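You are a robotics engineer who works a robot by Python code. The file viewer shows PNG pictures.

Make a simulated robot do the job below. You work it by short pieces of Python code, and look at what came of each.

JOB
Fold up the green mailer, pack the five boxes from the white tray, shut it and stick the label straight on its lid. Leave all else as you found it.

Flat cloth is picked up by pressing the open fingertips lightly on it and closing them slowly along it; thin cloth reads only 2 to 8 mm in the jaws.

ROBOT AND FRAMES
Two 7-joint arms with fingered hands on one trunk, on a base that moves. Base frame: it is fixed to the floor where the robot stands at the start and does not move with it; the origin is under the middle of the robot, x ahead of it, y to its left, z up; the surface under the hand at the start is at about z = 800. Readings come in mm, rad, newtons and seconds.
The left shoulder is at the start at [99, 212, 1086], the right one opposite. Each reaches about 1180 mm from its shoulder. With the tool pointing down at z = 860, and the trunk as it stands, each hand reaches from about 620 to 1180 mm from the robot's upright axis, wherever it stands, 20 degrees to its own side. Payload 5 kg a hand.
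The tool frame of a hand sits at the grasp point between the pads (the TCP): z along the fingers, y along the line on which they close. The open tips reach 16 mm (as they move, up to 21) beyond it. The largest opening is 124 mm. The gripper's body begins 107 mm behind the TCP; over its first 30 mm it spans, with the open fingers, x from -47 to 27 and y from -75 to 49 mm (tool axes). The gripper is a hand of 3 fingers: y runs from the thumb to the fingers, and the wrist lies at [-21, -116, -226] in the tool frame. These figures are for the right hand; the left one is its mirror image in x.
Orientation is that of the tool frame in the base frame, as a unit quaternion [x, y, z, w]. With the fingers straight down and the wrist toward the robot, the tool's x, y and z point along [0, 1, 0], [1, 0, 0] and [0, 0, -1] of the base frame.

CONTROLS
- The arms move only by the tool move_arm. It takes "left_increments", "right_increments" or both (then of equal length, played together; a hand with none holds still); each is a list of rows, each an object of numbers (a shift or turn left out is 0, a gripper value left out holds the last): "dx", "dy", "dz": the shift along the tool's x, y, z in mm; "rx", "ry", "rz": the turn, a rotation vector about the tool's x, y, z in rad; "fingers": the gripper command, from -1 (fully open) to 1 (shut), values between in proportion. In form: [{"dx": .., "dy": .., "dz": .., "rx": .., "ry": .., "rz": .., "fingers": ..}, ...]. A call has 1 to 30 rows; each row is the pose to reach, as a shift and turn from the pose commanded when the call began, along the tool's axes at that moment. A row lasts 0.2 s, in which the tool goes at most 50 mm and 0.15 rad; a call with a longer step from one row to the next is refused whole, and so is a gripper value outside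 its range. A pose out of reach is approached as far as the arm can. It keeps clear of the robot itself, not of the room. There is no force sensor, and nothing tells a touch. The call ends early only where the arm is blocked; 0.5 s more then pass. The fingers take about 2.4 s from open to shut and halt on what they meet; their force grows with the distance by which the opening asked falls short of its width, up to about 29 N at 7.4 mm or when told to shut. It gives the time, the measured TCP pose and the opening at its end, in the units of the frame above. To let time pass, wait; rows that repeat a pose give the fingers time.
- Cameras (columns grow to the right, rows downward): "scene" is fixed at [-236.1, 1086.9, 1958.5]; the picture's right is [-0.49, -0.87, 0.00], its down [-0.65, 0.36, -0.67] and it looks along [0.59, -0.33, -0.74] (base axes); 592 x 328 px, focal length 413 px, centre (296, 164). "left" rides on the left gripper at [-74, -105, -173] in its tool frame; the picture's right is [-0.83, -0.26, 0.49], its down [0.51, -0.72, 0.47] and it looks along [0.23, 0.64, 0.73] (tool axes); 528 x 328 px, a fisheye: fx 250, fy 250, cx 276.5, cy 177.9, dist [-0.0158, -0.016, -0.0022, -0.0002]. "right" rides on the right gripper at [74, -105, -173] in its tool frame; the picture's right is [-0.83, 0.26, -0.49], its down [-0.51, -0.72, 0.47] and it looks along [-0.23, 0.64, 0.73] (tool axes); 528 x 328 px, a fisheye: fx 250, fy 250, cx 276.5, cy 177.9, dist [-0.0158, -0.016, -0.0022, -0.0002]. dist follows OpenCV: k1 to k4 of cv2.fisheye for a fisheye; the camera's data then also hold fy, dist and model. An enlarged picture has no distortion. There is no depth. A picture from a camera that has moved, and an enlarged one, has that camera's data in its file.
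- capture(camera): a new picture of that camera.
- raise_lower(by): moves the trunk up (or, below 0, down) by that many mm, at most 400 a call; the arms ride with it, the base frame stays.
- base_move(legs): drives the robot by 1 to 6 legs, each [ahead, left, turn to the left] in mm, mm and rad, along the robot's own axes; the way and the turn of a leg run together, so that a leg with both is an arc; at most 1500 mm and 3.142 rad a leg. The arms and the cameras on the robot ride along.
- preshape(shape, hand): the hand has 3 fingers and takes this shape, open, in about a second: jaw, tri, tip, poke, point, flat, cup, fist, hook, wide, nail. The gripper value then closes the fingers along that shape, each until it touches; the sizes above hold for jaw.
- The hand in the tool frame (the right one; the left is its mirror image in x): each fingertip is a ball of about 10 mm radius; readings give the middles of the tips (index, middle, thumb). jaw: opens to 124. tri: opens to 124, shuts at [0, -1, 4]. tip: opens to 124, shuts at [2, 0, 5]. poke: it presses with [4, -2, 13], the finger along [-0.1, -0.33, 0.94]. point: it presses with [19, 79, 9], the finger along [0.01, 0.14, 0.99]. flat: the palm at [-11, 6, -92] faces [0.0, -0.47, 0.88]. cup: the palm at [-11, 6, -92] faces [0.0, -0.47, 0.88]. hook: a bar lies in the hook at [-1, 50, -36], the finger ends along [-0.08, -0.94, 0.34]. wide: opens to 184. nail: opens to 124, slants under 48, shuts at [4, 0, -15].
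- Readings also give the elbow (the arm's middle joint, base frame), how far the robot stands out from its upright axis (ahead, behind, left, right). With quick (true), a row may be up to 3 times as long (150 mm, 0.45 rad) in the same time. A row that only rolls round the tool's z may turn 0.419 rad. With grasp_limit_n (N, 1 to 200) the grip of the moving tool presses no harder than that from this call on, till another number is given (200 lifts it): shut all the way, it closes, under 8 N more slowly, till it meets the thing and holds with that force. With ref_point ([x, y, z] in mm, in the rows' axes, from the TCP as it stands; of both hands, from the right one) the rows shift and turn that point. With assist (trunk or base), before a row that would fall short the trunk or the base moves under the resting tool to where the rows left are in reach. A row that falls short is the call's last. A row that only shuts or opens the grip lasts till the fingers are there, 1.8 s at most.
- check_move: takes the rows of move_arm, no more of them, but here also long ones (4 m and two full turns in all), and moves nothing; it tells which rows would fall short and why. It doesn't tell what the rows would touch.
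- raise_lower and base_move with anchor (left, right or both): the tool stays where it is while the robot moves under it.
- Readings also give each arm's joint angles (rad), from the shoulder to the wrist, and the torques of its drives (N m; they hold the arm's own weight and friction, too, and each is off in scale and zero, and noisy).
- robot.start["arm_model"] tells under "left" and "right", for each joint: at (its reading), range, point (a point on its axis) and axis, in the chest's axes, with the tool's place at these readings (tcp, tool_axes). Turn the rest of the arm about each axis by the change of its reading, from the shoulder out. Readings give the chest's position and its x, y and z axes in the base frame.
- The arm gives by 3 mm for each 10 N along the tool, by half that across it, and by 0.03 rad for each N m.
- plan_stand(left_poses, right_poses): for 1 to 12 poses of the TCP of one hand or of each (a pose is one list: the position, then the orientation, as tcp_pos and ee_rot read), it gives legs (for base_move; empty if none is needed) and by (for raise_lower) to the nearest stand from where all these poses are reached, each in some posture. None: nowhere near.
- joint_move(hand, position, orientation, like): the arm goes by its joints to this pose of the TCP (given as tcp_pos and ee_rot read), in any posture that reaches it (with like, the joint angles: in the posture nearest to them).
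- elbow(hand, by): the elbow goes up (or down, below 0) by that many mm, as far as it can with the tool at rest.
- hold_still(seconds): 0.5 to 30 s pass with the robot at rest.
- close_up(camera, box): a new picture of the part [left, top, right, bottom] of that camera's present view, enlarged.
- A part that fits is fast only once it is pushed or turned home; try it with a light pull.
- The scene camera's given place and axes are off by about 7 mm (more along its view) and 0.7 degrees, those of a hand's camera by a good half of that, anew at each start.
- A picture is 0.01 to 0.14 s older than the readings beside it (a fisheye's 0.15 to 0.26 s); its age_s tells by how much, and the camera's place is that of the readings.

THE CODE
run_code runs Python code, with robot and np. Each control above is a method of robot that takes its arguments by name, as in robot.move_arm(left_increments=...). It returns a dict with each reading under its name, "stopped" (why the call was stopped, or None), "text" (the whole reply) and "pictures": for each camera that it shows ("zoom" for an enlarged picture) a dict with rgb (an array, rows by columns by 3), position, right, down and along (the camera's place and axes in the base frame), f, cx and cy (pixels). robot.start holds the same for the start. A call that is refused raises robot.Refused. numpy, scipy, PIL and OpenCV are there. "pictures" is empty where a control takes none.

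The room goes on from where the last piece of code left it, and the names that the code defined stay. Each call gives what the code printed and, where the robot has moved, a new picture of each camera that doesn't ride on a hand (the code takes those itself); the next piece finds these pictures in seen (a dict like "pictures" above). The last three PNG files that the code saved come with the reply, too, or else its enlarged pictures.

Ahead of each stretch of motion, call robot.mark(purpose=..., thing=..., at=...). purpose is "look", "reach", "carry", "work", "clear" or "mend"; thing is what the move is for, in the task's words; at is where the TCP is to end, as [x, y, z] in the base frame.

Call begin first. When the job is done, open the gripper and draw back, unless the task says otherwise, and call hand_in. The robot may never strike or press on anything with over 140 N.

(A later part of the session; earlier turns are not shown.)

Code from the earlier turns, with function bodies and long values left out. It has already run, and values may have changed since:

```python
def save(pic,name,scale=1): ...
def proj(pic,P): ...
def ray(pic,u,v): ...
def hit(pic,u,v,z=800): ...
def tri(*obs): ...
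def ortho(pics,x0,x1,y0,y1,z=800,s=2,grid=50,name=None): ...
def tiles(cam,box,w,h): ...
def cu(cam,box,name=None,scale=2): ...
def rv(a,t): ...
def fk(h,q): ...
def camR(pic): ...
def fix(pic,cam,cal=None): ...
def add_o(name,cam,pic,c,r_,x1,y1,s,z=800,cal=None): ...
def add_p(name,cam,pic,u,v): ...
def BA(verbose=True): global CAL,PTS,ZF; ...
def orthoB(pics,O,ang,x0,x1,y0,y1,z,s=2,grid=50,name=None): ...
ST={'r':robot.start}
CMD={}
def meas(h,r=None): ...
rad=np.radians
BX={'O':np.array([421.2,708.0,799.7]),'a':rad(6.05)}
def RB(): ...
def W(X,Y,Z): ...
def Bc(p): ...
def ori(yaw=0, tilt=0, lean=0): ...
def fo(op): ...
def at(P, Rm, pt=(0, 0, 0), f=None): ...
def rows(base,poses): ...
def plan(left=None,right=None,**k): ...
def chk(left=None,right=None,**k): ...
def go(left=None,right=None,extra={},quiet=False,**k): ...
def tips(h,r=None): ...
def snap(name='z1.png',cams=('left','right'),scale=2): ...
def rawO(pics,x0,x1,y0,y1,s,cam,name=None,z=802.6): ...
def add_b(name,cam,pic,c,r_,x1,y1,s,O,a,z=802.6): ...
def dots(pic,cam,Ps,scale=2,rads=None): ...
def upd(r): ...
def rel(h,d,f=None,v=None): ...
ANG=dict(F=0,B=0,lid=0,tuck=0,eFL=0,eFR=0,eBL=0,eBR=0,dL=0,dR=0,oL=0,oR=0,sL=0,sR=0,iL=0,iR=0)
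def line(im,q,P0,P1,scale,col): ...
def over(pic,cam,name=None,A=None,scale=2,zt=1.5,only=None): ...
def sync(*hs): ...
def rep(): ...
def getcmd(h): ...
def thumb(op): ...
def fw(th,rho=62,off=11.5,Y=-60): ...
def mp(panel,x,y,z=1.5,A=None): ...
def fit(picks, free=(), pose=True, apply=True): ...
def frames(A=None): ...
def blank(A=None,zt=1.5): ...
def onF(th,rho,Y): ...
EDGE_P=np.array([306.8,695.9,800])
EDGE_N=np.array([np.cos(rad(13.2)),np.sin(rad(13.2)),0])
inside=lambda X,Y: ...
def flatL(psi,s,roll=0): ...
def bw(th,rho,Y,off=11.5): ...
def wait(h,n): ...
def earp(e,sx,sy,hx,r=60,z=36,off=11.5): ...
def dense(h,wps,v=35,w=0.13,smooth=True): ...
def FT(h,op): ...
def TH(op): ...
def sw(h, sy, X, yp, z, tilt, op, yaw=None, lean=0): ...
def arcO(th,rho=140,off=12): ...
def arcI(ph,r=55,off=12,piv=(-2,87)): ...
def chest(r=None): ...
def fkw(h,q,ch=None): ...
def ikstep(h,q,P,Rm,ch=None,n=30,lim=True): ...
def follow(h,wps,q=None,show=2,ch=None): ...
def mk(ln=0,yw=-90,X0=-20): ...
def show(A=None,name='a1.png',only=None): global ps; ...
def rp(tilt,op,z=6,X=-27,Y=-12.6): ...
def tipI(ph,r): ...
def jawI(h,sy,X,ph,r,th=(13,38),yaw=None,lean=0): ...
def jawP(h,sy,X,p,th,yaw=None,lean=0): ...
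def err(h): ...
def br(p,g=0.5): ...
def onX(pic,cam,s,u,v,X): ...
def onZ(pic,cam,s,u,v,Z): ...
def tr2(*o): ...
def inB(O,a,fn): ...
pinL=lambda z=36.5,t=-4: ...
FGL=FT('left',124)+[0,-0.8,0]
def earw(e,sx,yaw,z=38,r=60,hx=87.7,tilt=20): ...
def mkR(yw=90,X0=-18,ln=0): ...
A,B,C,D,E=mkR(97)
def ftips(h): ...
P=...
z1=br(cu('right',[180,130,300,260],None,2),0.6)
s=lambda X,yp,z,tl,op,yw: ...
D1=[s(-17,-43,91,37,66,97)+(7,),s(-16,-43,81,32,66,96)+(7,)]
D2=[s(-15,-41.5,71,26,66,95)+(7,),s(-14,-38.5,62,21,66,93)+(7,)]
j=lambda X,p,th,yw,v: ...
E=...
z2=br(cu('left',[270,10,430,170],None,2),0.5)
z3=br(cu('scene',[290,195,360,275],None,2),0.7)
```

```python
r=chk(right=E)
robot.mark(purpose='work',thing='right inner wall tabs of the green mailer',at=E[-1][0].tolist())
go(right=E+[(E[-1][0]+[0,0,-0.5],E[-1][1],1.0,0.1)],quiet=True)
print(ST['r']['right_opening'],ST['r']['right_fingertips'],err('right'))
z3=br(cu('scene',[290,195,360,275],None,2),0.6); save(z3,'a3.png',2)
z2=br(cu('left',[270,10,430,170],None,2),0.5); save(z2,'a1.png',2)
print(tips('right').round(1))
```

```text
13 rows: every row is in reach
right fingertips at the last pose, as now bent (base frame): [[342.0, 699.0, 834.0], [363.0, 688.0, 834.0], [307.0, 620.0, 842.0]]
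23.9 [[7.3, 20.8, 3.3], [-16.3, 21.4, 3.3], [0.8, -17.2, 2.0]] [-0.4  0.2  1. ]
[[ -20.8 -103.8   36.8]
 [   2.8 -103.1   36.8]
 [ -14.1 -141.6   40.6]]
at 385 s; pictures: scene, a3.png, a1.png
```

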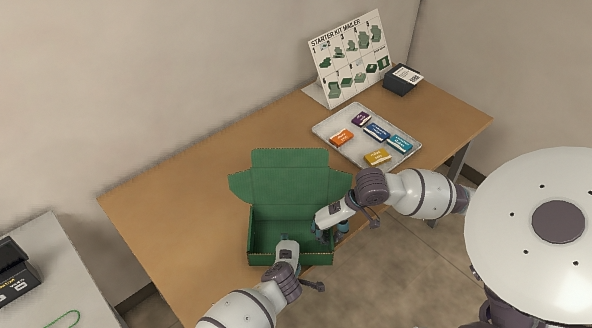

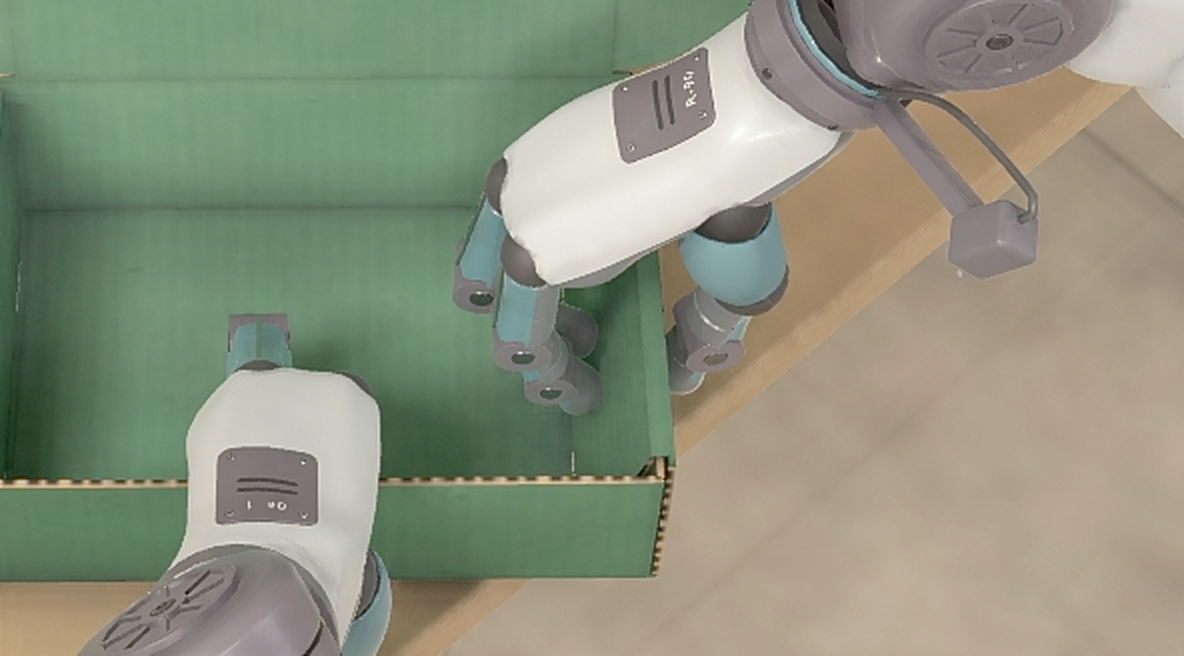

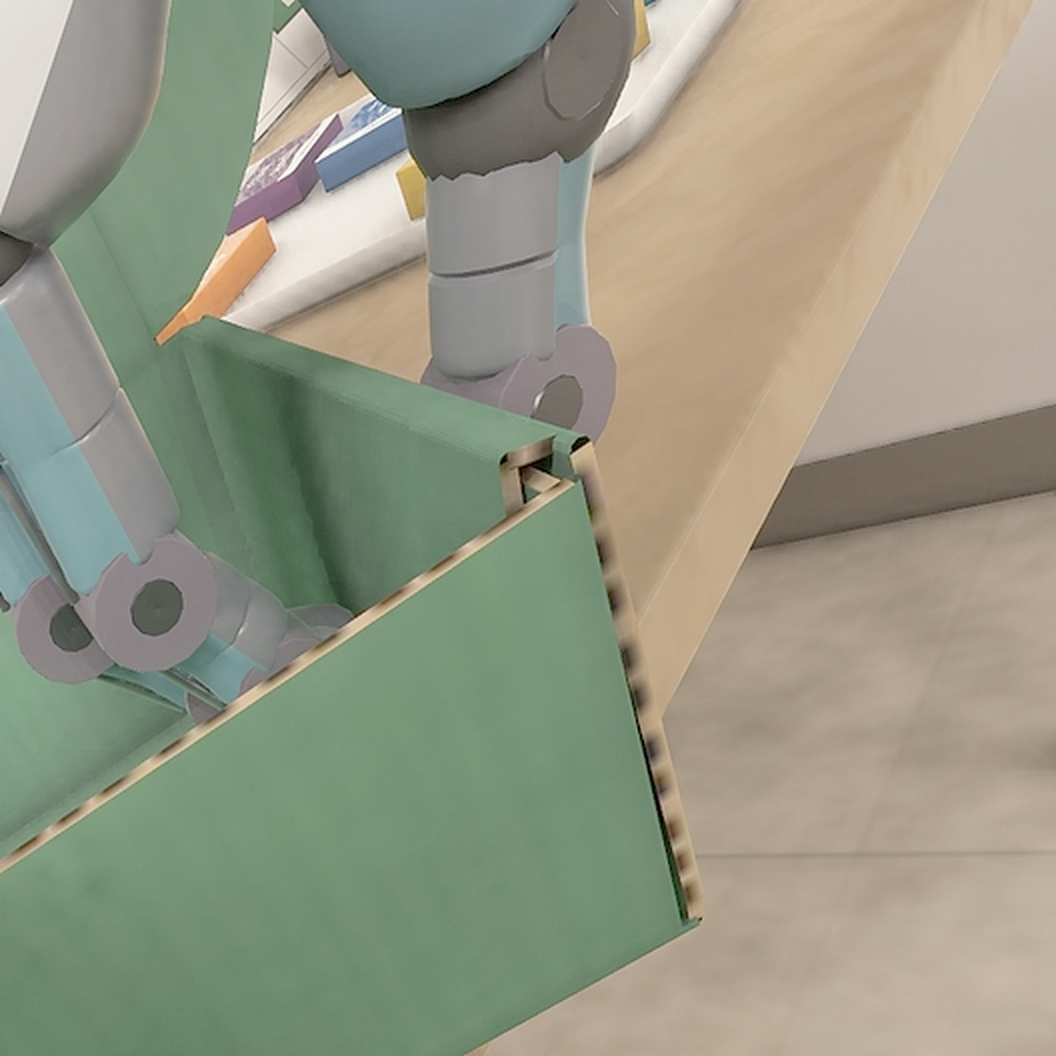

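```python
r=upd(robot.move_arm(right_increments=[{'fingers':1}]*5)); print(r['time_s'],r['right_opening'],r['right_fingertips'],err('right'))
z3=br(cu('scene',[300,205,350,265],None,2),0.6); save(z3,'a3.png',2)
z2=br(cu('left',[310,40,400,130],None,2),0.5); save(z2,'a1.png',2)
print(tips('right').round(1))
```

```text
386.4 12.4 [[8.0, 12.1, 2.7], [-14.7, 13.3, 2.8], [0.9, -11.8, 1.7]] [-0.8 -2.9  1.7]
[[ -21.9 -115.5   38.7]
 [   0.8 -114.3   38.5]
 [ -14.7 -139.3   41.3]]
at 386 s; pictures: scene, a3.png, a1.png
```

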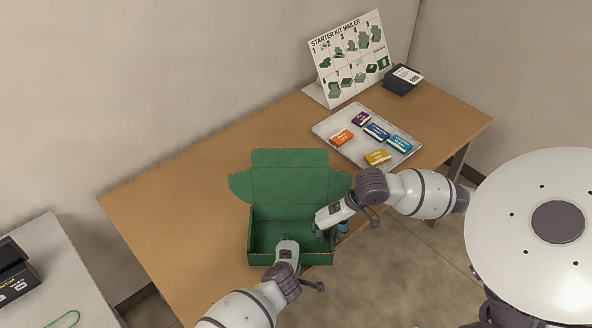

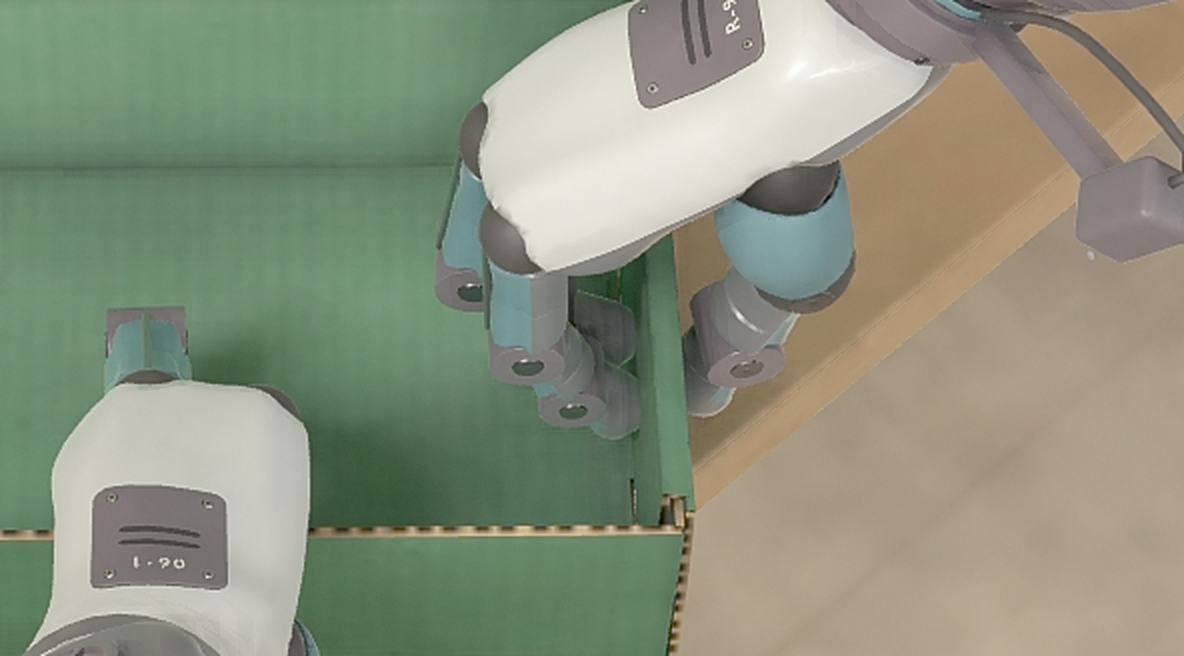

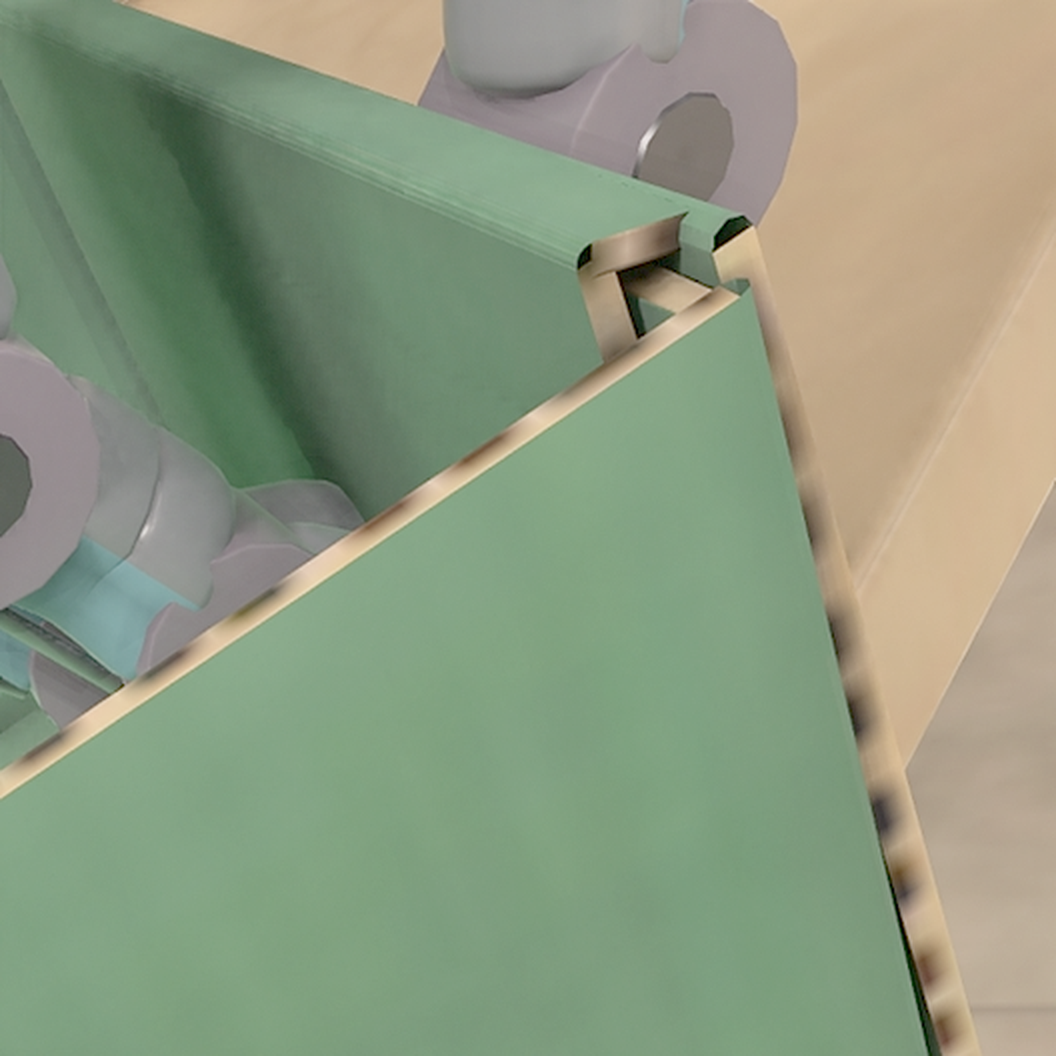

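```python
sync(); p0=Bc(meas('right')[0]+meas('right')[1]@np.array([0,0,2.5])); print(p0,inside(*p0[:2]))
pinR=lambda z,t: at((p0[0],p0[1]+1,z),ori(90,t),(0,0,2.5))
robot.mark(purpose='work',thing='right inner wall tabs of the green mailer',at=pinR(p0[2]-19,-13)[0].tolist())
go(right=[pinR(p0[2]-19,-13)+(3.5,)])
z3=br(cu('scene',[300,205,350,265],None,2),0.6); save(z3,'a3.png',2)
z2=br(cu('left',[310,40,400,130],None,2),0.5); save(z2,'a1.png',2)
print(tips('right').round(1))
TA=rad(13.2); TN=np.array([np.cos(TA),np.sin(TA),0]); TT=np.array([-np.sin(TA),np.cos(TA),0])
Tw=lambda u,v,z=0: EDGE_P+u*TN+v*TT+np.array([0,0,z])
Tc=lambda p: np.array([(p-EDGE_P)@TN,(p-EDGE_P)@TT,p[2]-800])
print(Tc(BX['O']),EDGE_N)
```

```text
[ -13.8 -127.6   39.7] 9.977055766813537
t 388.3
left B [-90.8  -0.7   4.1] err [1.4 0.4 5.9] [ 0.2 -1.6  0.3] open 122.6 q [1.7, 1.04, -1.75, 2.22, 0.38, -0.75, 1.09] elb [-606.  243.  330.]
right B [ -14.2 -124.6   37.4] err [-0.8  1.2 14.2] [ 1.  -0.4  0.1] open 13.7 q [1.22, 0.61, -0.91, 2.06, 0.93, -1.5, 0.15] elb [  45. -606.  142.]
drift {'left': array([0., 0., 0.]), 'right': array([0.4, 0.2, 0.1])}
[[ -22.5 -115.7   33.3]
 [   1.  -114.1   33.8]
 [ -15.1 -138.1   38.6]]
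[105.7  42.1   0. ] [1.  0.2 0. ]
at 388 s; pictures: scene, a3.png, a1.png
```

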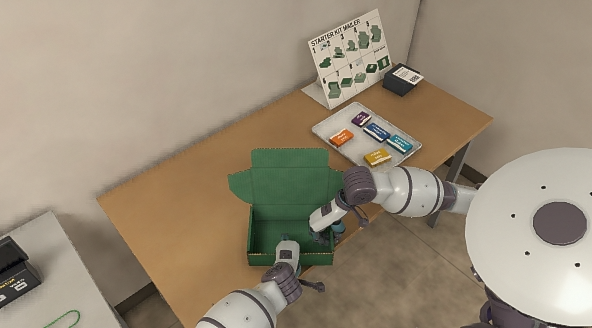

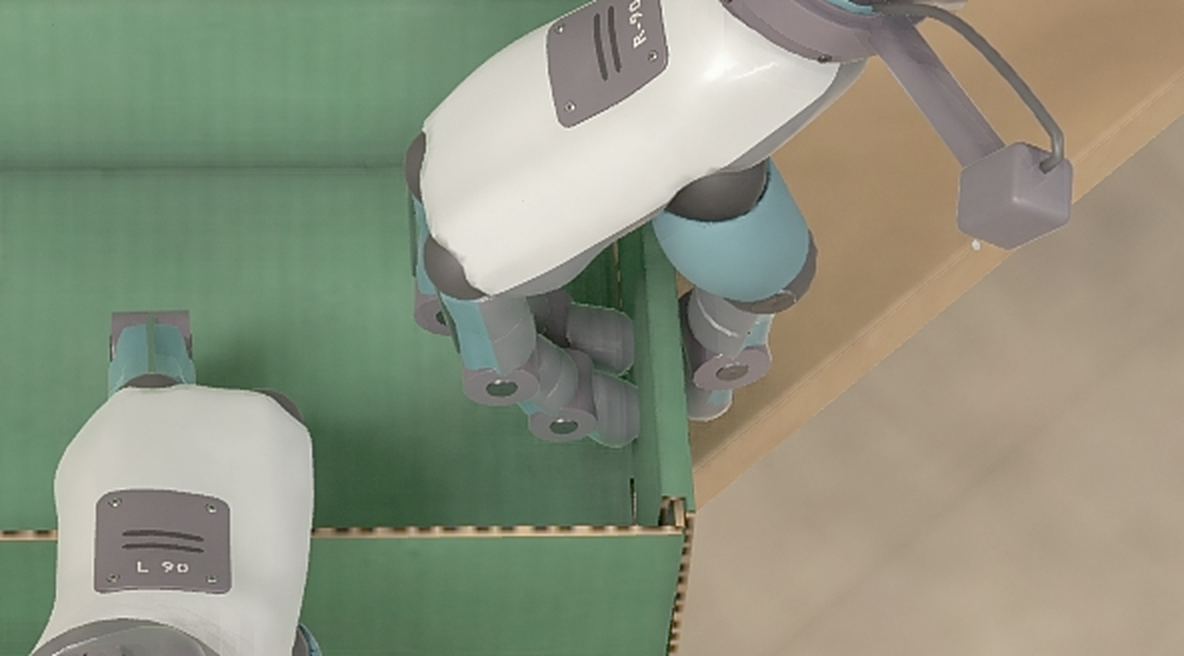

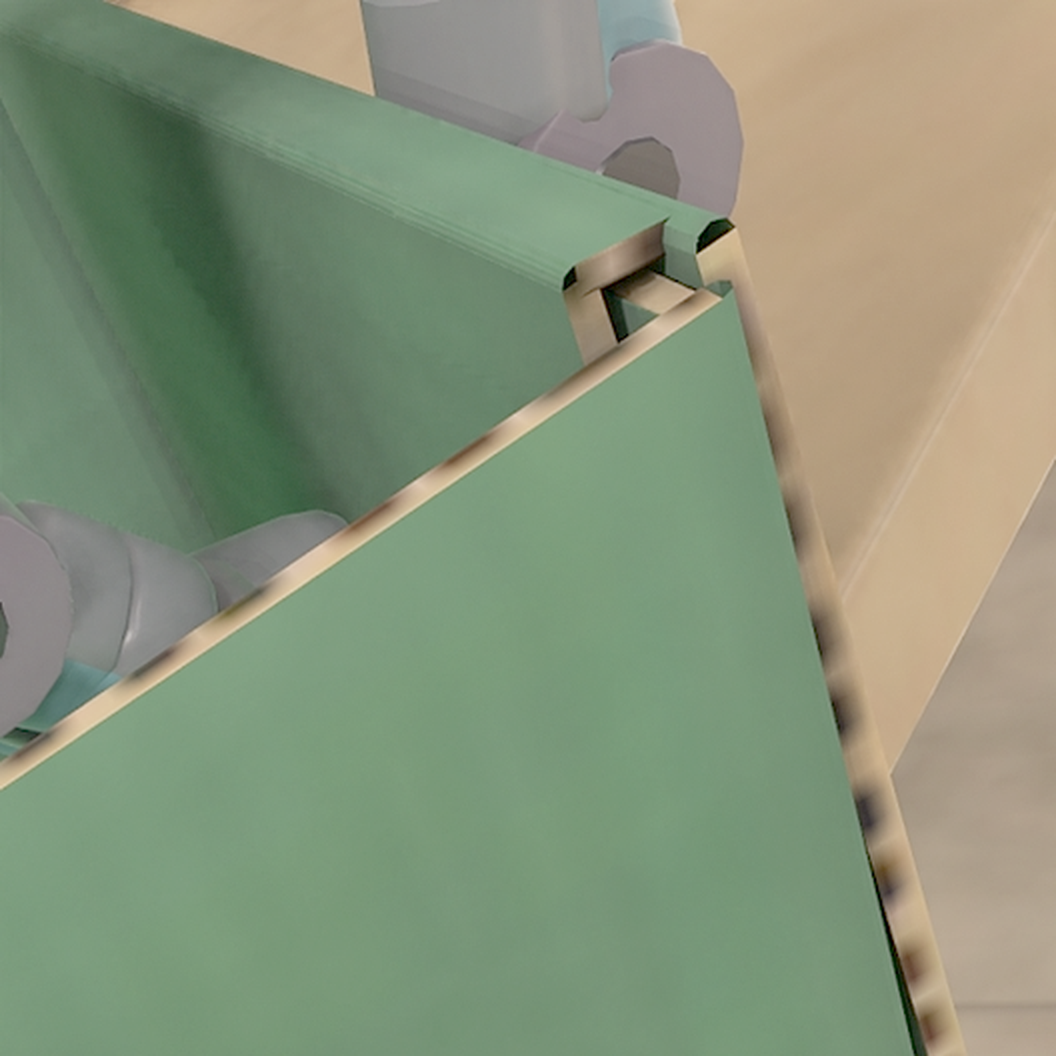

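```python
def oriT(yaw=0,tilt=0,lean=0): return inB(Tw(0,0),TA,lambda:ori(yaw,tilt,lean))
pin2=lambda: at((-13,-126.3,36.8),ori(90,-3),(0,0,2.5))
Ra=[pin2()+(5,)]
La=[at((-24,6,40),ori(0,9),FGL)+(20,),at((-28,8,135),ori(0,9),FGL)]
BX1=dict(BX); O2=Tw(135,-170); a2=TA+rad(1.5)
Rb=[inB(BX1['O']+(O2-BX1['O'])*s+TN*25*np.sin(np.pi*s),BX1['a']+(a2-BX1['a'])*min(1,s*1.25),pin2)+(22,) for s in np.linspace(0,1,9)[1:]]
Lb=[(Tw(-30,390,150),oriT(-25,12),fo(90))]
r=chk(left=La+Lb,right=Ra+Rb); follow('left',La+Lb,show=5); follow('right',Ra+Rb,show=4)
if 'every row' in r['text']:
    robot.mark(purpose='clear',thing='base of the green mailer',at=La[-1][0].tolist())
    go(left=La,right=Ra,quiet=True); print(err('right'),ST['r']['right_opening'])
    robot.mark(purpose='carry',thing='green mailer',at=Rb[-1][0].tolist())
    go(left=Lb,right=Rb,w=0.11)
    BX['O']=O2.copy(); BX['a']=TA
    ANG.update(oR=90,sR=80,iR=100,eFR=90,eBR=90,F=86,B=85)
    z3=br(cu('scene',[215,100,395,260],None,2),0.7); over(z3,'scene','a3.png')
    show()
```

```text
17 rows: every row is in reach
left fingertips at the last pose, as now bent (base frame): [[256.0, 1045.0, 961.0], [262.0, 1069.0, 960.0], [119.0, 1083.0, 933.0]]
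right fingertips at the last pose, as now bent (base frame): [[486.0, 443.0, 837.0], [508.0, 450.0, 838.0], [498.0, 423.0, 838.0]]
1 [ 1.8  1.  -1.8  2.2  0.5 -0.8  1. ] 0.0 elb [-604.  243.  346.]
6 [ 2.   1.1 -1.7  2.3  0.8 -0.8  0.9] 0.0 elb [-627.  249.  407.]
11 [ 2.   1.4 -1.7  2.5  0.7 -0.8  0.9] 0.0 elb [-757.  219.  418.]
15 [ 1.9  1.8 -1.7  2.4  1.  -0.6  0.6] 0.0 elb [-926.  108.  437.]
1 [ 1.2  0.6 -0.9  2.1  0.9 -1.4  0.1] 0.0 elb [  39. -623.  141.]
5 [ 1.1  0.7 -0.8  2.   1.  -1.3 -0. ] 0.0 elb [  39. -663.  152.]
9 [ 1.2  0.8 -0.8  1.9  1.3 -1.3 -0.5] 0.0 elb [  57. -671.  181.]
13 [ 1.3  0.7 -0.8  1.6  1.5 -1.4 -0.9] 0.0 elb [  74. -654.  202.]
17 [ 1.4  0.8 -0.8  1.4  1.6 -1.5 -1.2] 0.0 elb [  82. -664.  220.]
[ 1.4 -0.2  0.7] 11.3
t 393.0
left B [-336.1  166.8  149.5] err [-2.9 -0.6 -0.2] [-0.  -0.1 -0.3] open 89.5 q [1.94, 1.84, -1.72, 2.43, 0.98, -0.58, 0.54] elb [-927.  105.  436.]
right B [ 241.  -238.3   39. ] err [ 0.   0.5 -0.5] [0.3 0.2 0.1] open 12.3 q [1.34, 0.78, -0.78, 1.45, 1.62, -1.54, -1.24] elb [  86. -666.  213.]
drift {'left': array([ 0.6, -0. , -0.3]), 'right': array([-0.4, -0.6,  0.2])}
at 393 s; pictures: scene, a3.png, a1.png
```

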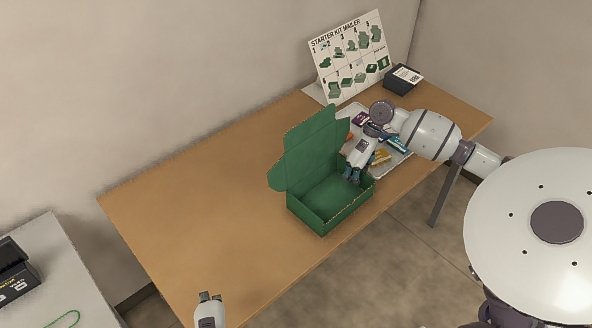

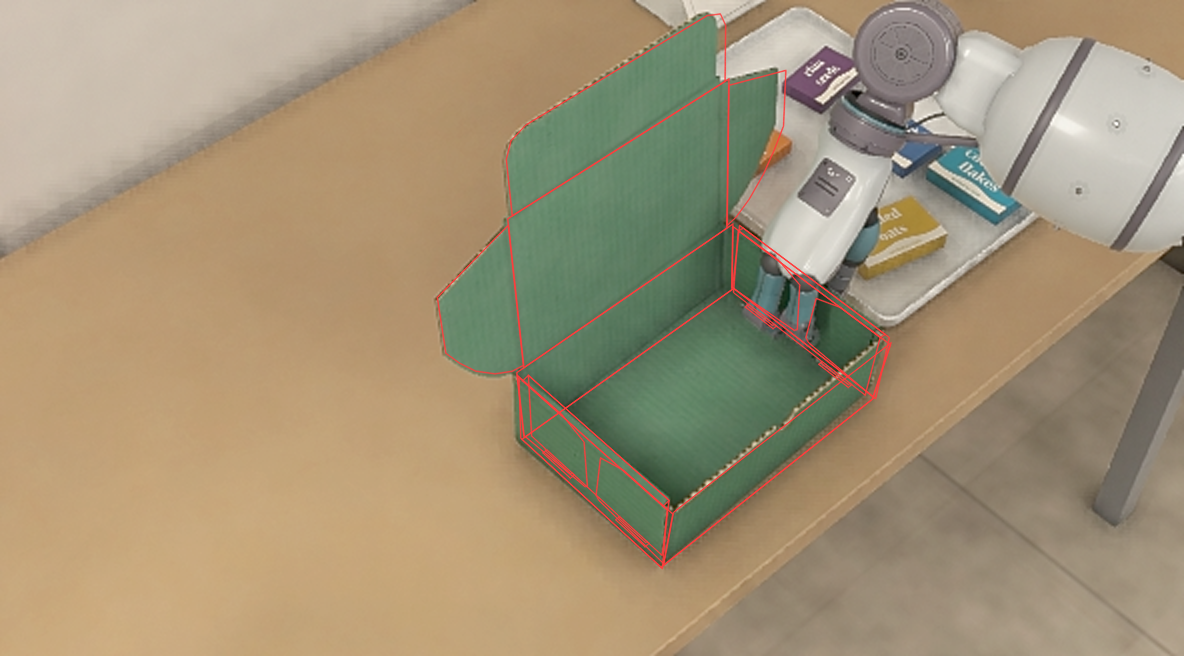

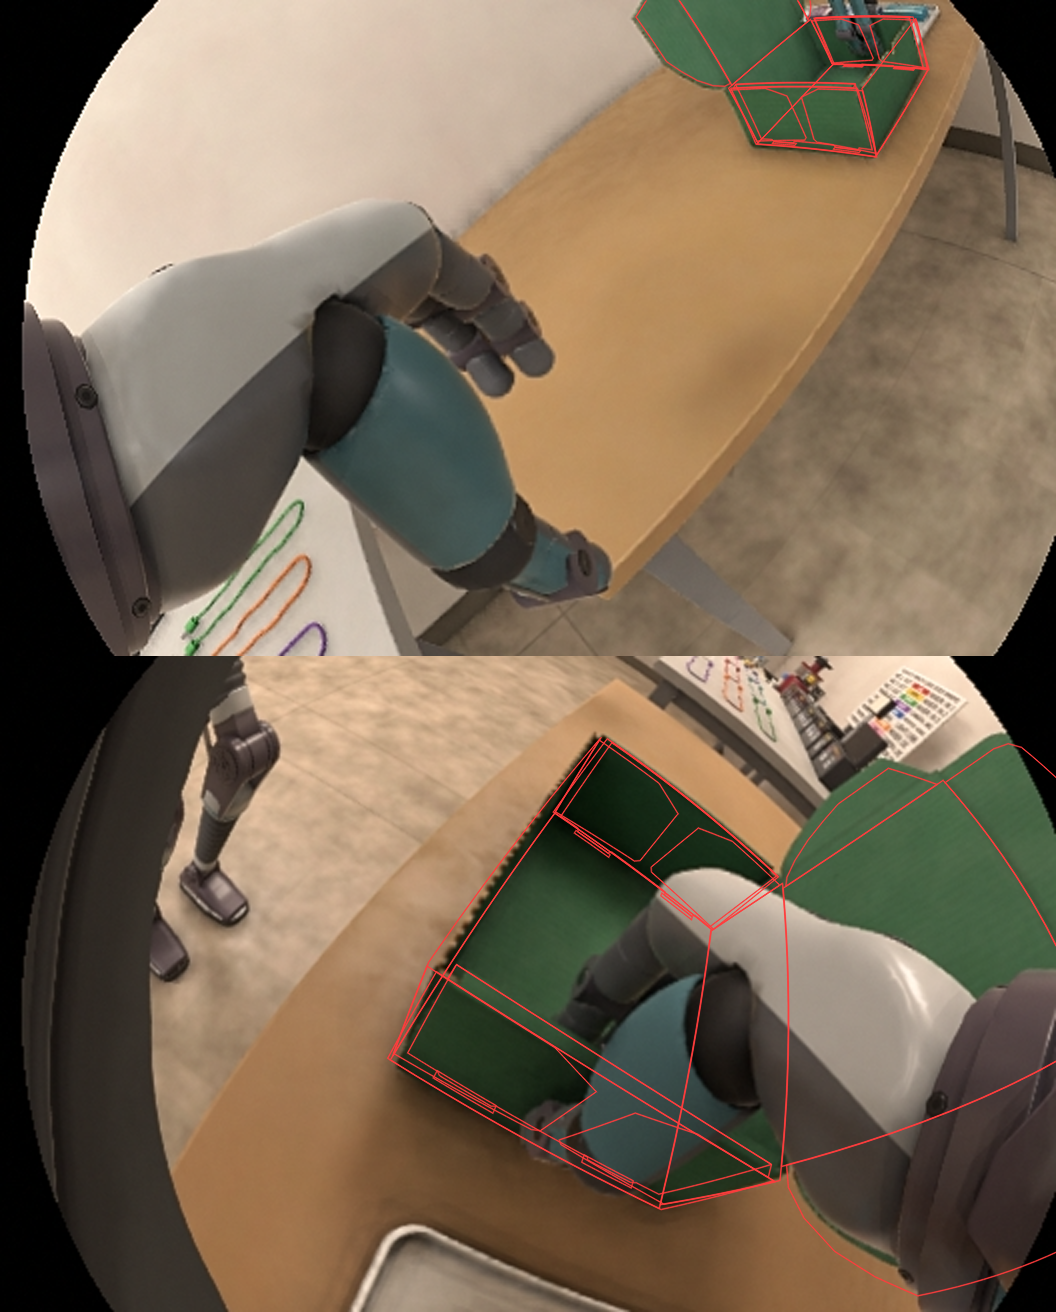

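```python
robot.mark(purpose='clear',thing='right wall of the green mailer',at=rel('right',[0,0,4])[0].tolist())
go(right=[rel('right',[0,0,4],fo(42),0.8)])
z2=br(cu('left',[400,0,470,45],None,2),0.5); save(z2,'a1.png',2)
z3=br(cu('scene',[325,150,385,205],None,2),0.6); save(z3,'a3.png',2)
z1=br(cu('right',[190,120,300,230],None,2),0.5); save(z1,'a2.png',2)
```

```text
t 395.4
left B [-164.9  561.3  149.5] err [-0.3  2.2  0.2] [ 0.1  0.  -0.3] open 90.1 q [1.94, 1.83, -1.72, 2.44, 0.98, -0.58, 0.54] elb [-646.  911.  437.]
right B [  -9.1 -127.6   43.9] err [ 0.7 -1.2  0.1] [ 0.2 -0.1  0. ] open 41.0 q [1.35, 0.78, -0.78, 1.46, 1.62, -1.55, -1.24] elb [-410. -337.  217.]
drift {'left': array([-0. , -0.5, -0.4]), 'right': array([0.5, 0.2, 0.3])}
at 395 s; pictures: scene, a1.png, a3.png, a2.png
```

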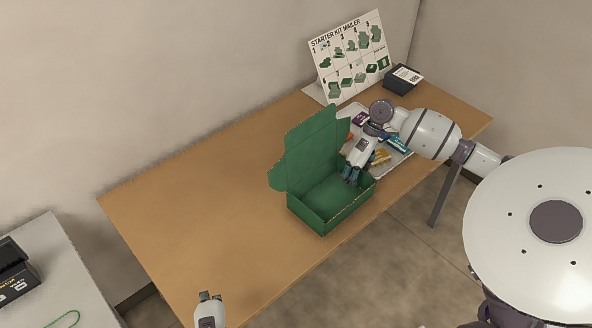

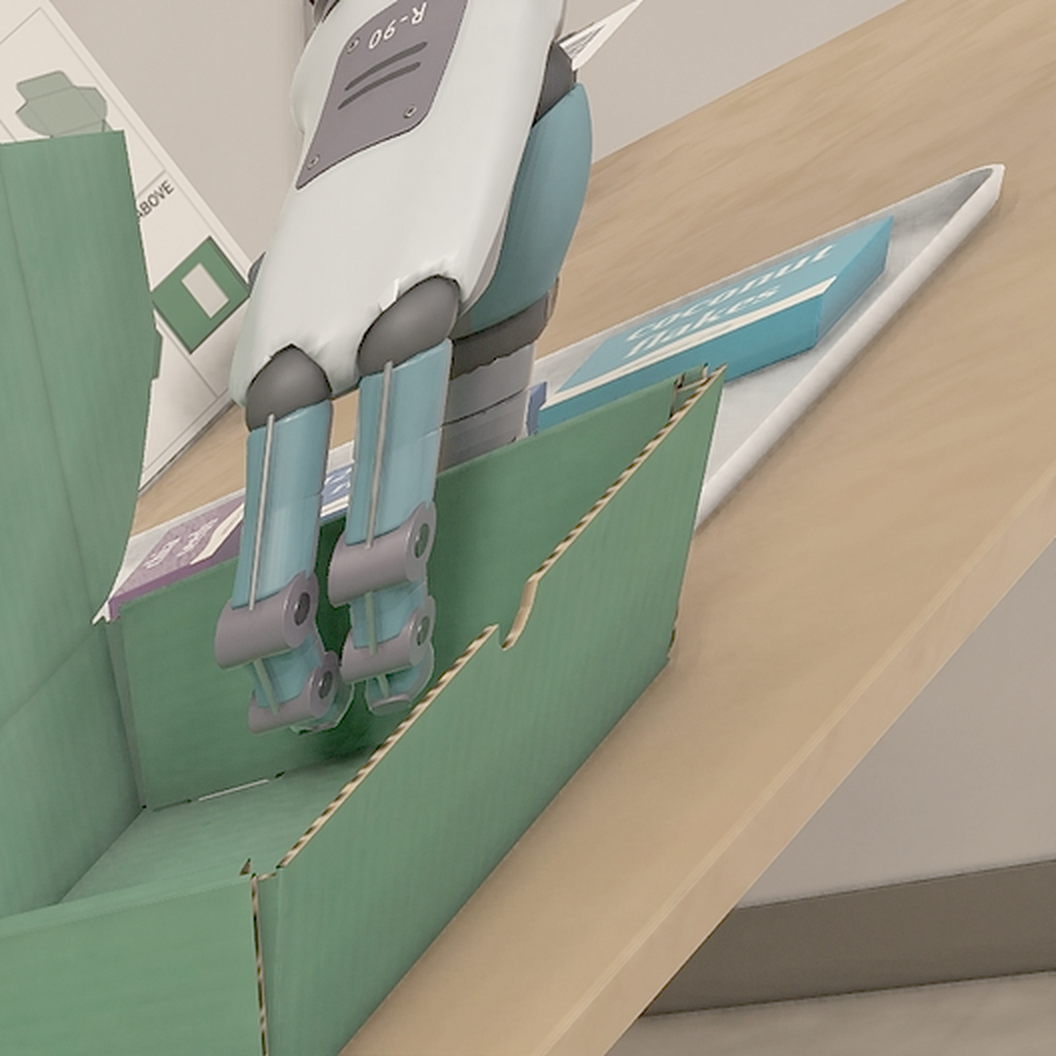

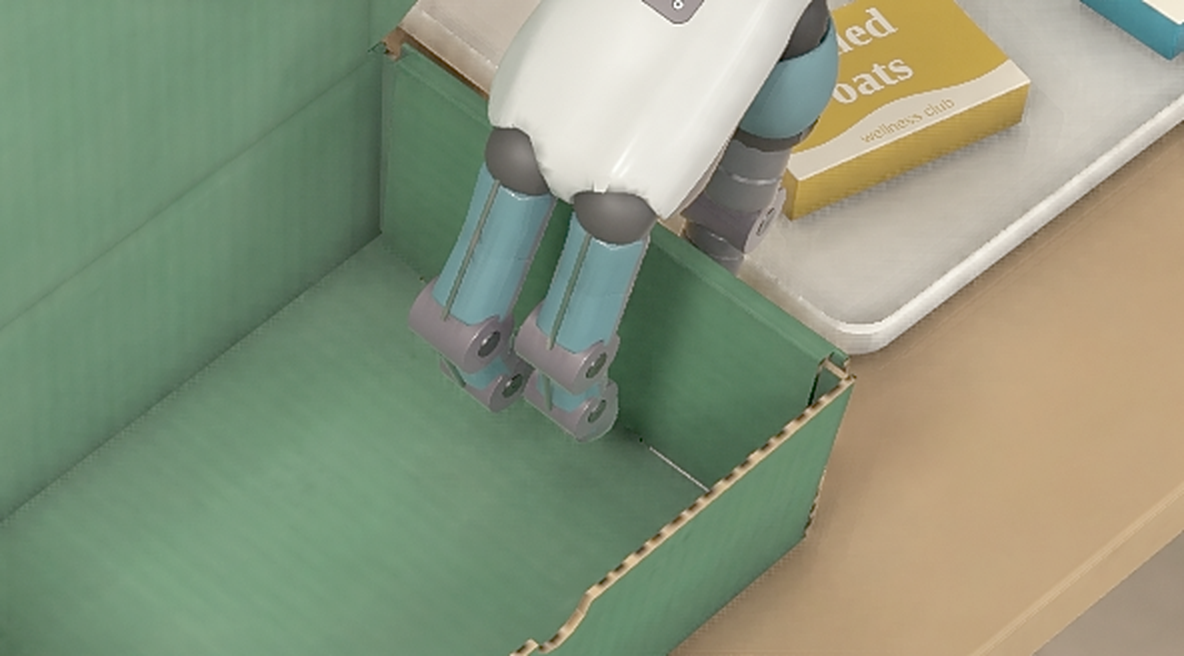

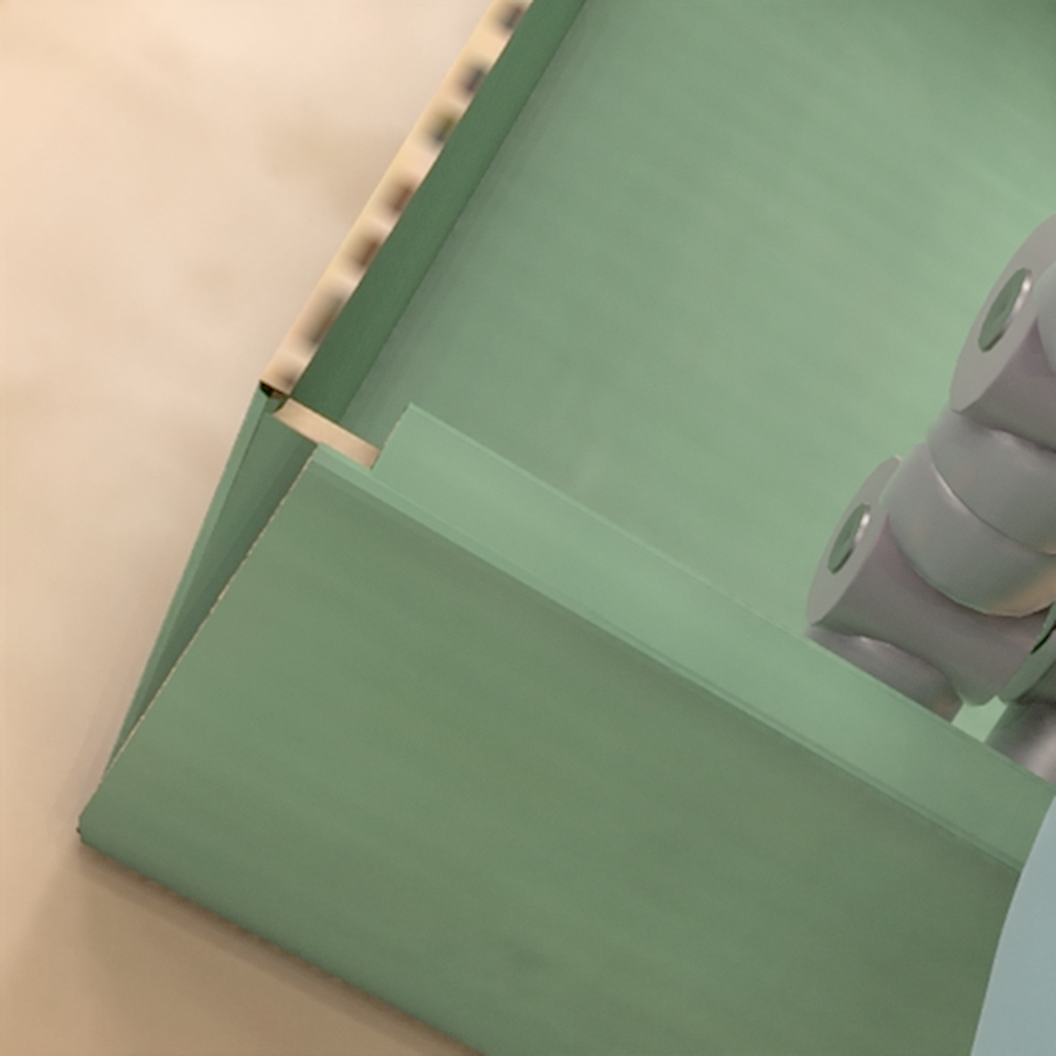

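```python
def zoomP(cam,P,half=25,name=None,g=0.5):
    pic=robot.capture(camera=cam)['pictures'][cam]; u=proj(fix(pic,cam),P); h,w=pic['rgb'].shape[:2]
    x=int(np.clip(u[0],half,w-half)); y=int(np.clip(u[1],half,h-half))
    z=br(cu(cam,[x-half,y-half,x+half,y+half],None,2),g)
    if name: save(z,name,2)
    return z
za=zoomP('right',W(-30,120,5),25,'a1.png',0.4)
zb=zoomP('left',W(45,-120,5),12,'a2.png',0.45)
zc=zoomP('scene',W(-40,-120,5),14,'a3.png',0.5)
print(Bc(fix(za,'right')['position']),Bc(fix(zb,'left')['position']))
```

```text
[ -81.2 -227.6  228.1] [-319.3  554.2  290.8]
at 395 s; pictures: a1.png, a2.png, a3.png
```

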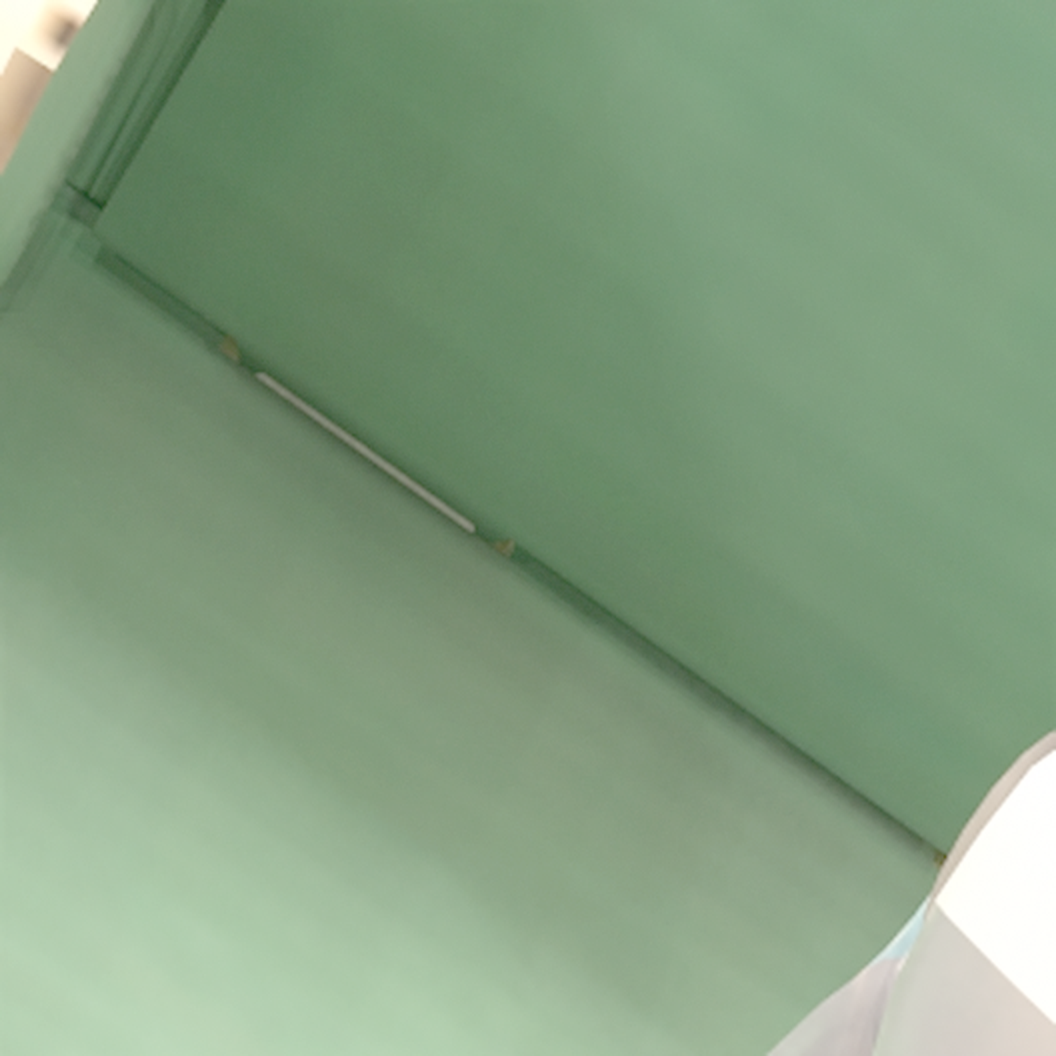

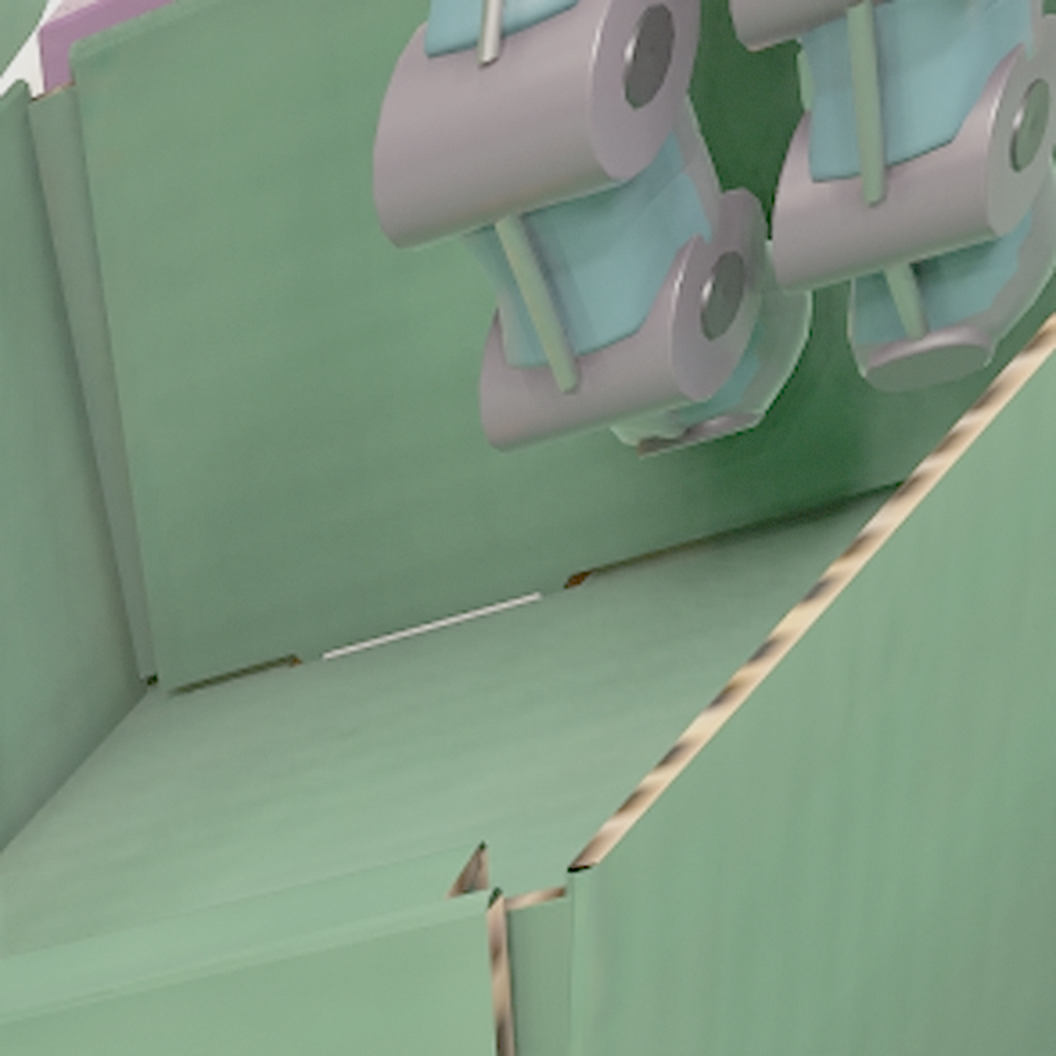

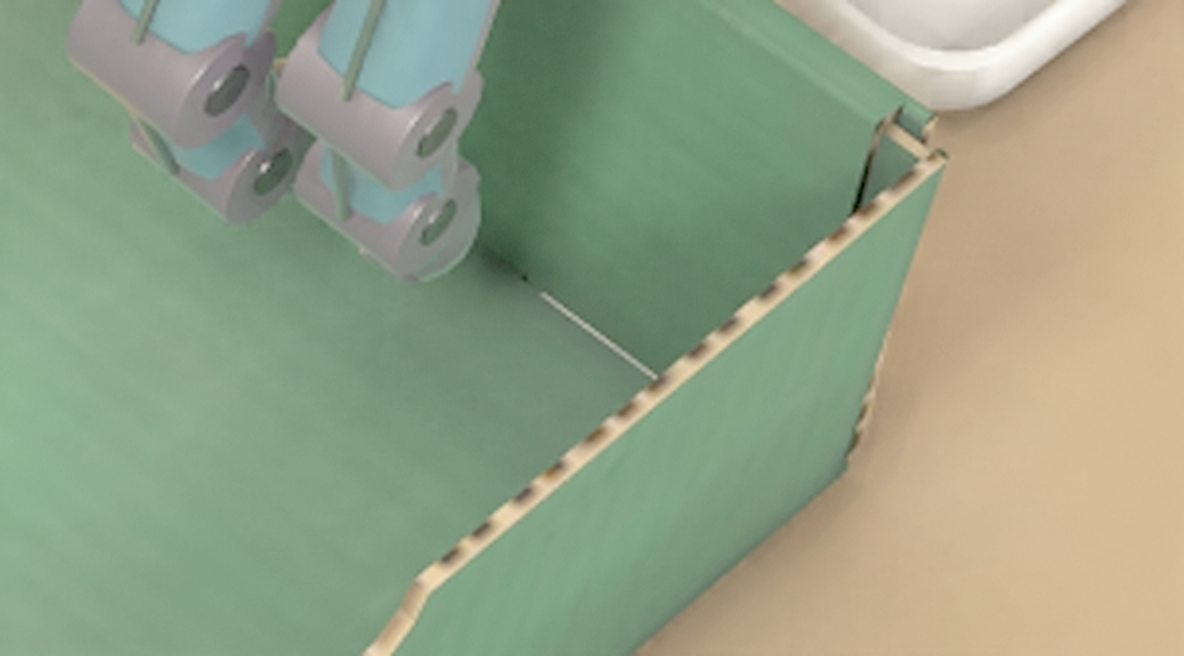

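```python
z3=br(cu('scene',[255,95,385,245],None,2),0.7); save(z3,'a3.png',2)
P=[(z1,'right',2,261,386,'F',-165.5,-126.5,0),(z1,'right',2,319,446,'oR',-86,-210,1.5),(z1,'right',2,80,836,'base',-86,-129,0),(za,'right',2,228,352,'base',-62,120,3),(za,'right',2,511,555,'base',-27.5,120,3),
(zb,'left',2,298,663,'base',62,-120,3),(zb,'left',2,585,585,'base',27.5,-120,3),(zb,'left',2,571,870,'F',-165.5,126.5,1.5),(zc,'scene',2,946,157,'F',-165.5,-126.5,0),(zc,'scene',2,846,466,'base',-86,-127,0)]
fit(P,free=('F',))
print('spine inner edge',onZ(z1,'right',2,411,404,86.5),'outer',onZ(z1,'right',2,372,471,85.5))
```

```text
shift [1.  1.1 2.1] {'F': 86.5} res [2.3 0.9 0.7 1.  1.2 0.8 0.9 1.  1.5 4.6]
pose [477.8 562.6 800. ] 15.270928041656301
spine inner edge [ -82.7 -122.2   86.5] outer [ -82.7 -128.6   85.5]
at 395 s; pictures: a3.png
```

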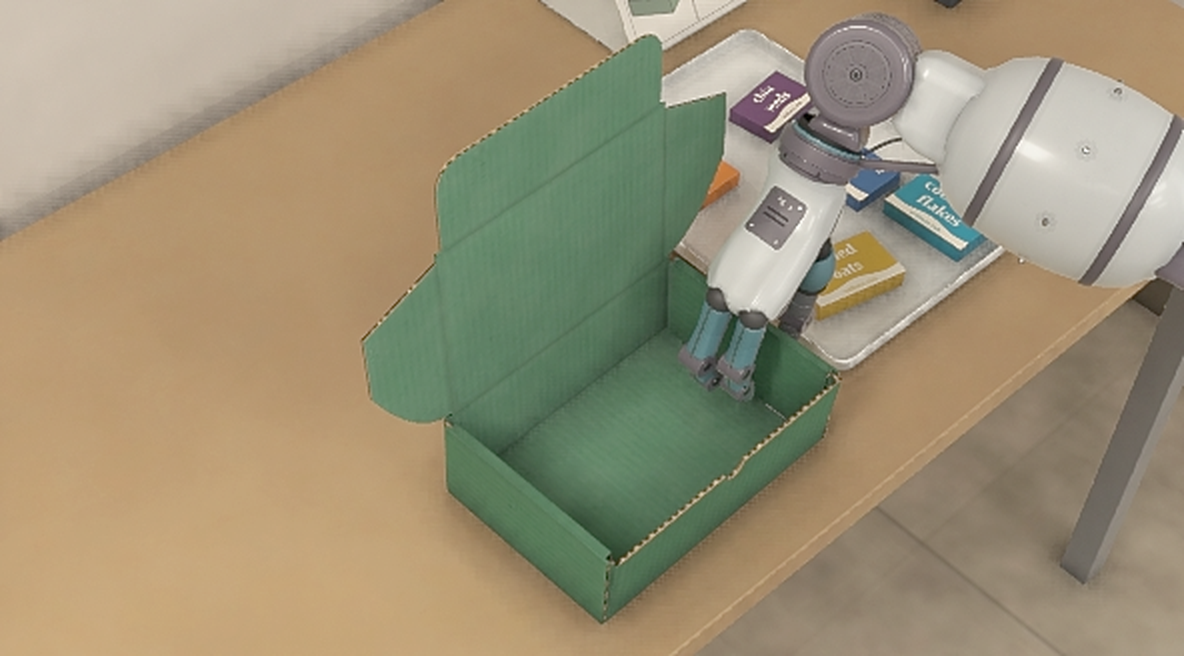

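```python
FGR=FT('right',124)+[0,-0.8,0]
Rw=[at((-4,-97,75),ori(90,2),FT('right',56),fo(56))+(22,),at((-2,-106,116),ori(90,9),FT('right',92),fo(92))+(14,),at((0,-122.5,110),ori(90,12),FGR,-1)+(6,),at((0,-123,101),ori(90,12),FGR,-1)+(4,),at((0,-124,75),ori(90,12),FGR,-1)+(6,)]
r=chk(right=Rw)
robot.mark(purpose='work',thing='top of the right wall of the green mailer',at=Rw[-1][0].tolist())
go(right=Rw)
zb2=zoomP('left',W(45,-120,5),12,'a2.png',0.45)
z1=br(cu('right',[220,130,330,240],None,2),0.5); save(z1,'a1.png',2)
print(tips('right').round(1))
```

```text
18 rows: every row is in reach
right fingertips at the last pose, as now bent (base frame): [[509.0, 402.0, 866.0], [532.0, 408.0, 866.0], [534.0, 345.0, 853.0]]
t 399.5
left B [-145.5  565.7  149.5] err [-0.2  2.2  0.2] [ 0.1  0.  -0.3] open 90.1 q [1.94, 1.83, -1.72, 2.44, 0.98, -0.58, 0.54] elb [-617.  933.  436.]
right B [  -2.9 -192.4   63.2] err [ 0.7  1.  -0.9] [0.4 0.2 0.1] open 116.3 q [1.35, 0.77, -0.65, 1.2, 1.85, -1.66, -1.47] elb [-420. -322.  223.]
drift {'left': array([0., 0., 0.]), 'right': array([-0. ,  1.2, -0.4])}
[[ -11.1 -122.2   74.8]
 [  11.9 -122.4   73.5]
 [  -3.  -263.3   45.5]]
at 400 s; pictures: scene, a2.png, a1.png
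```

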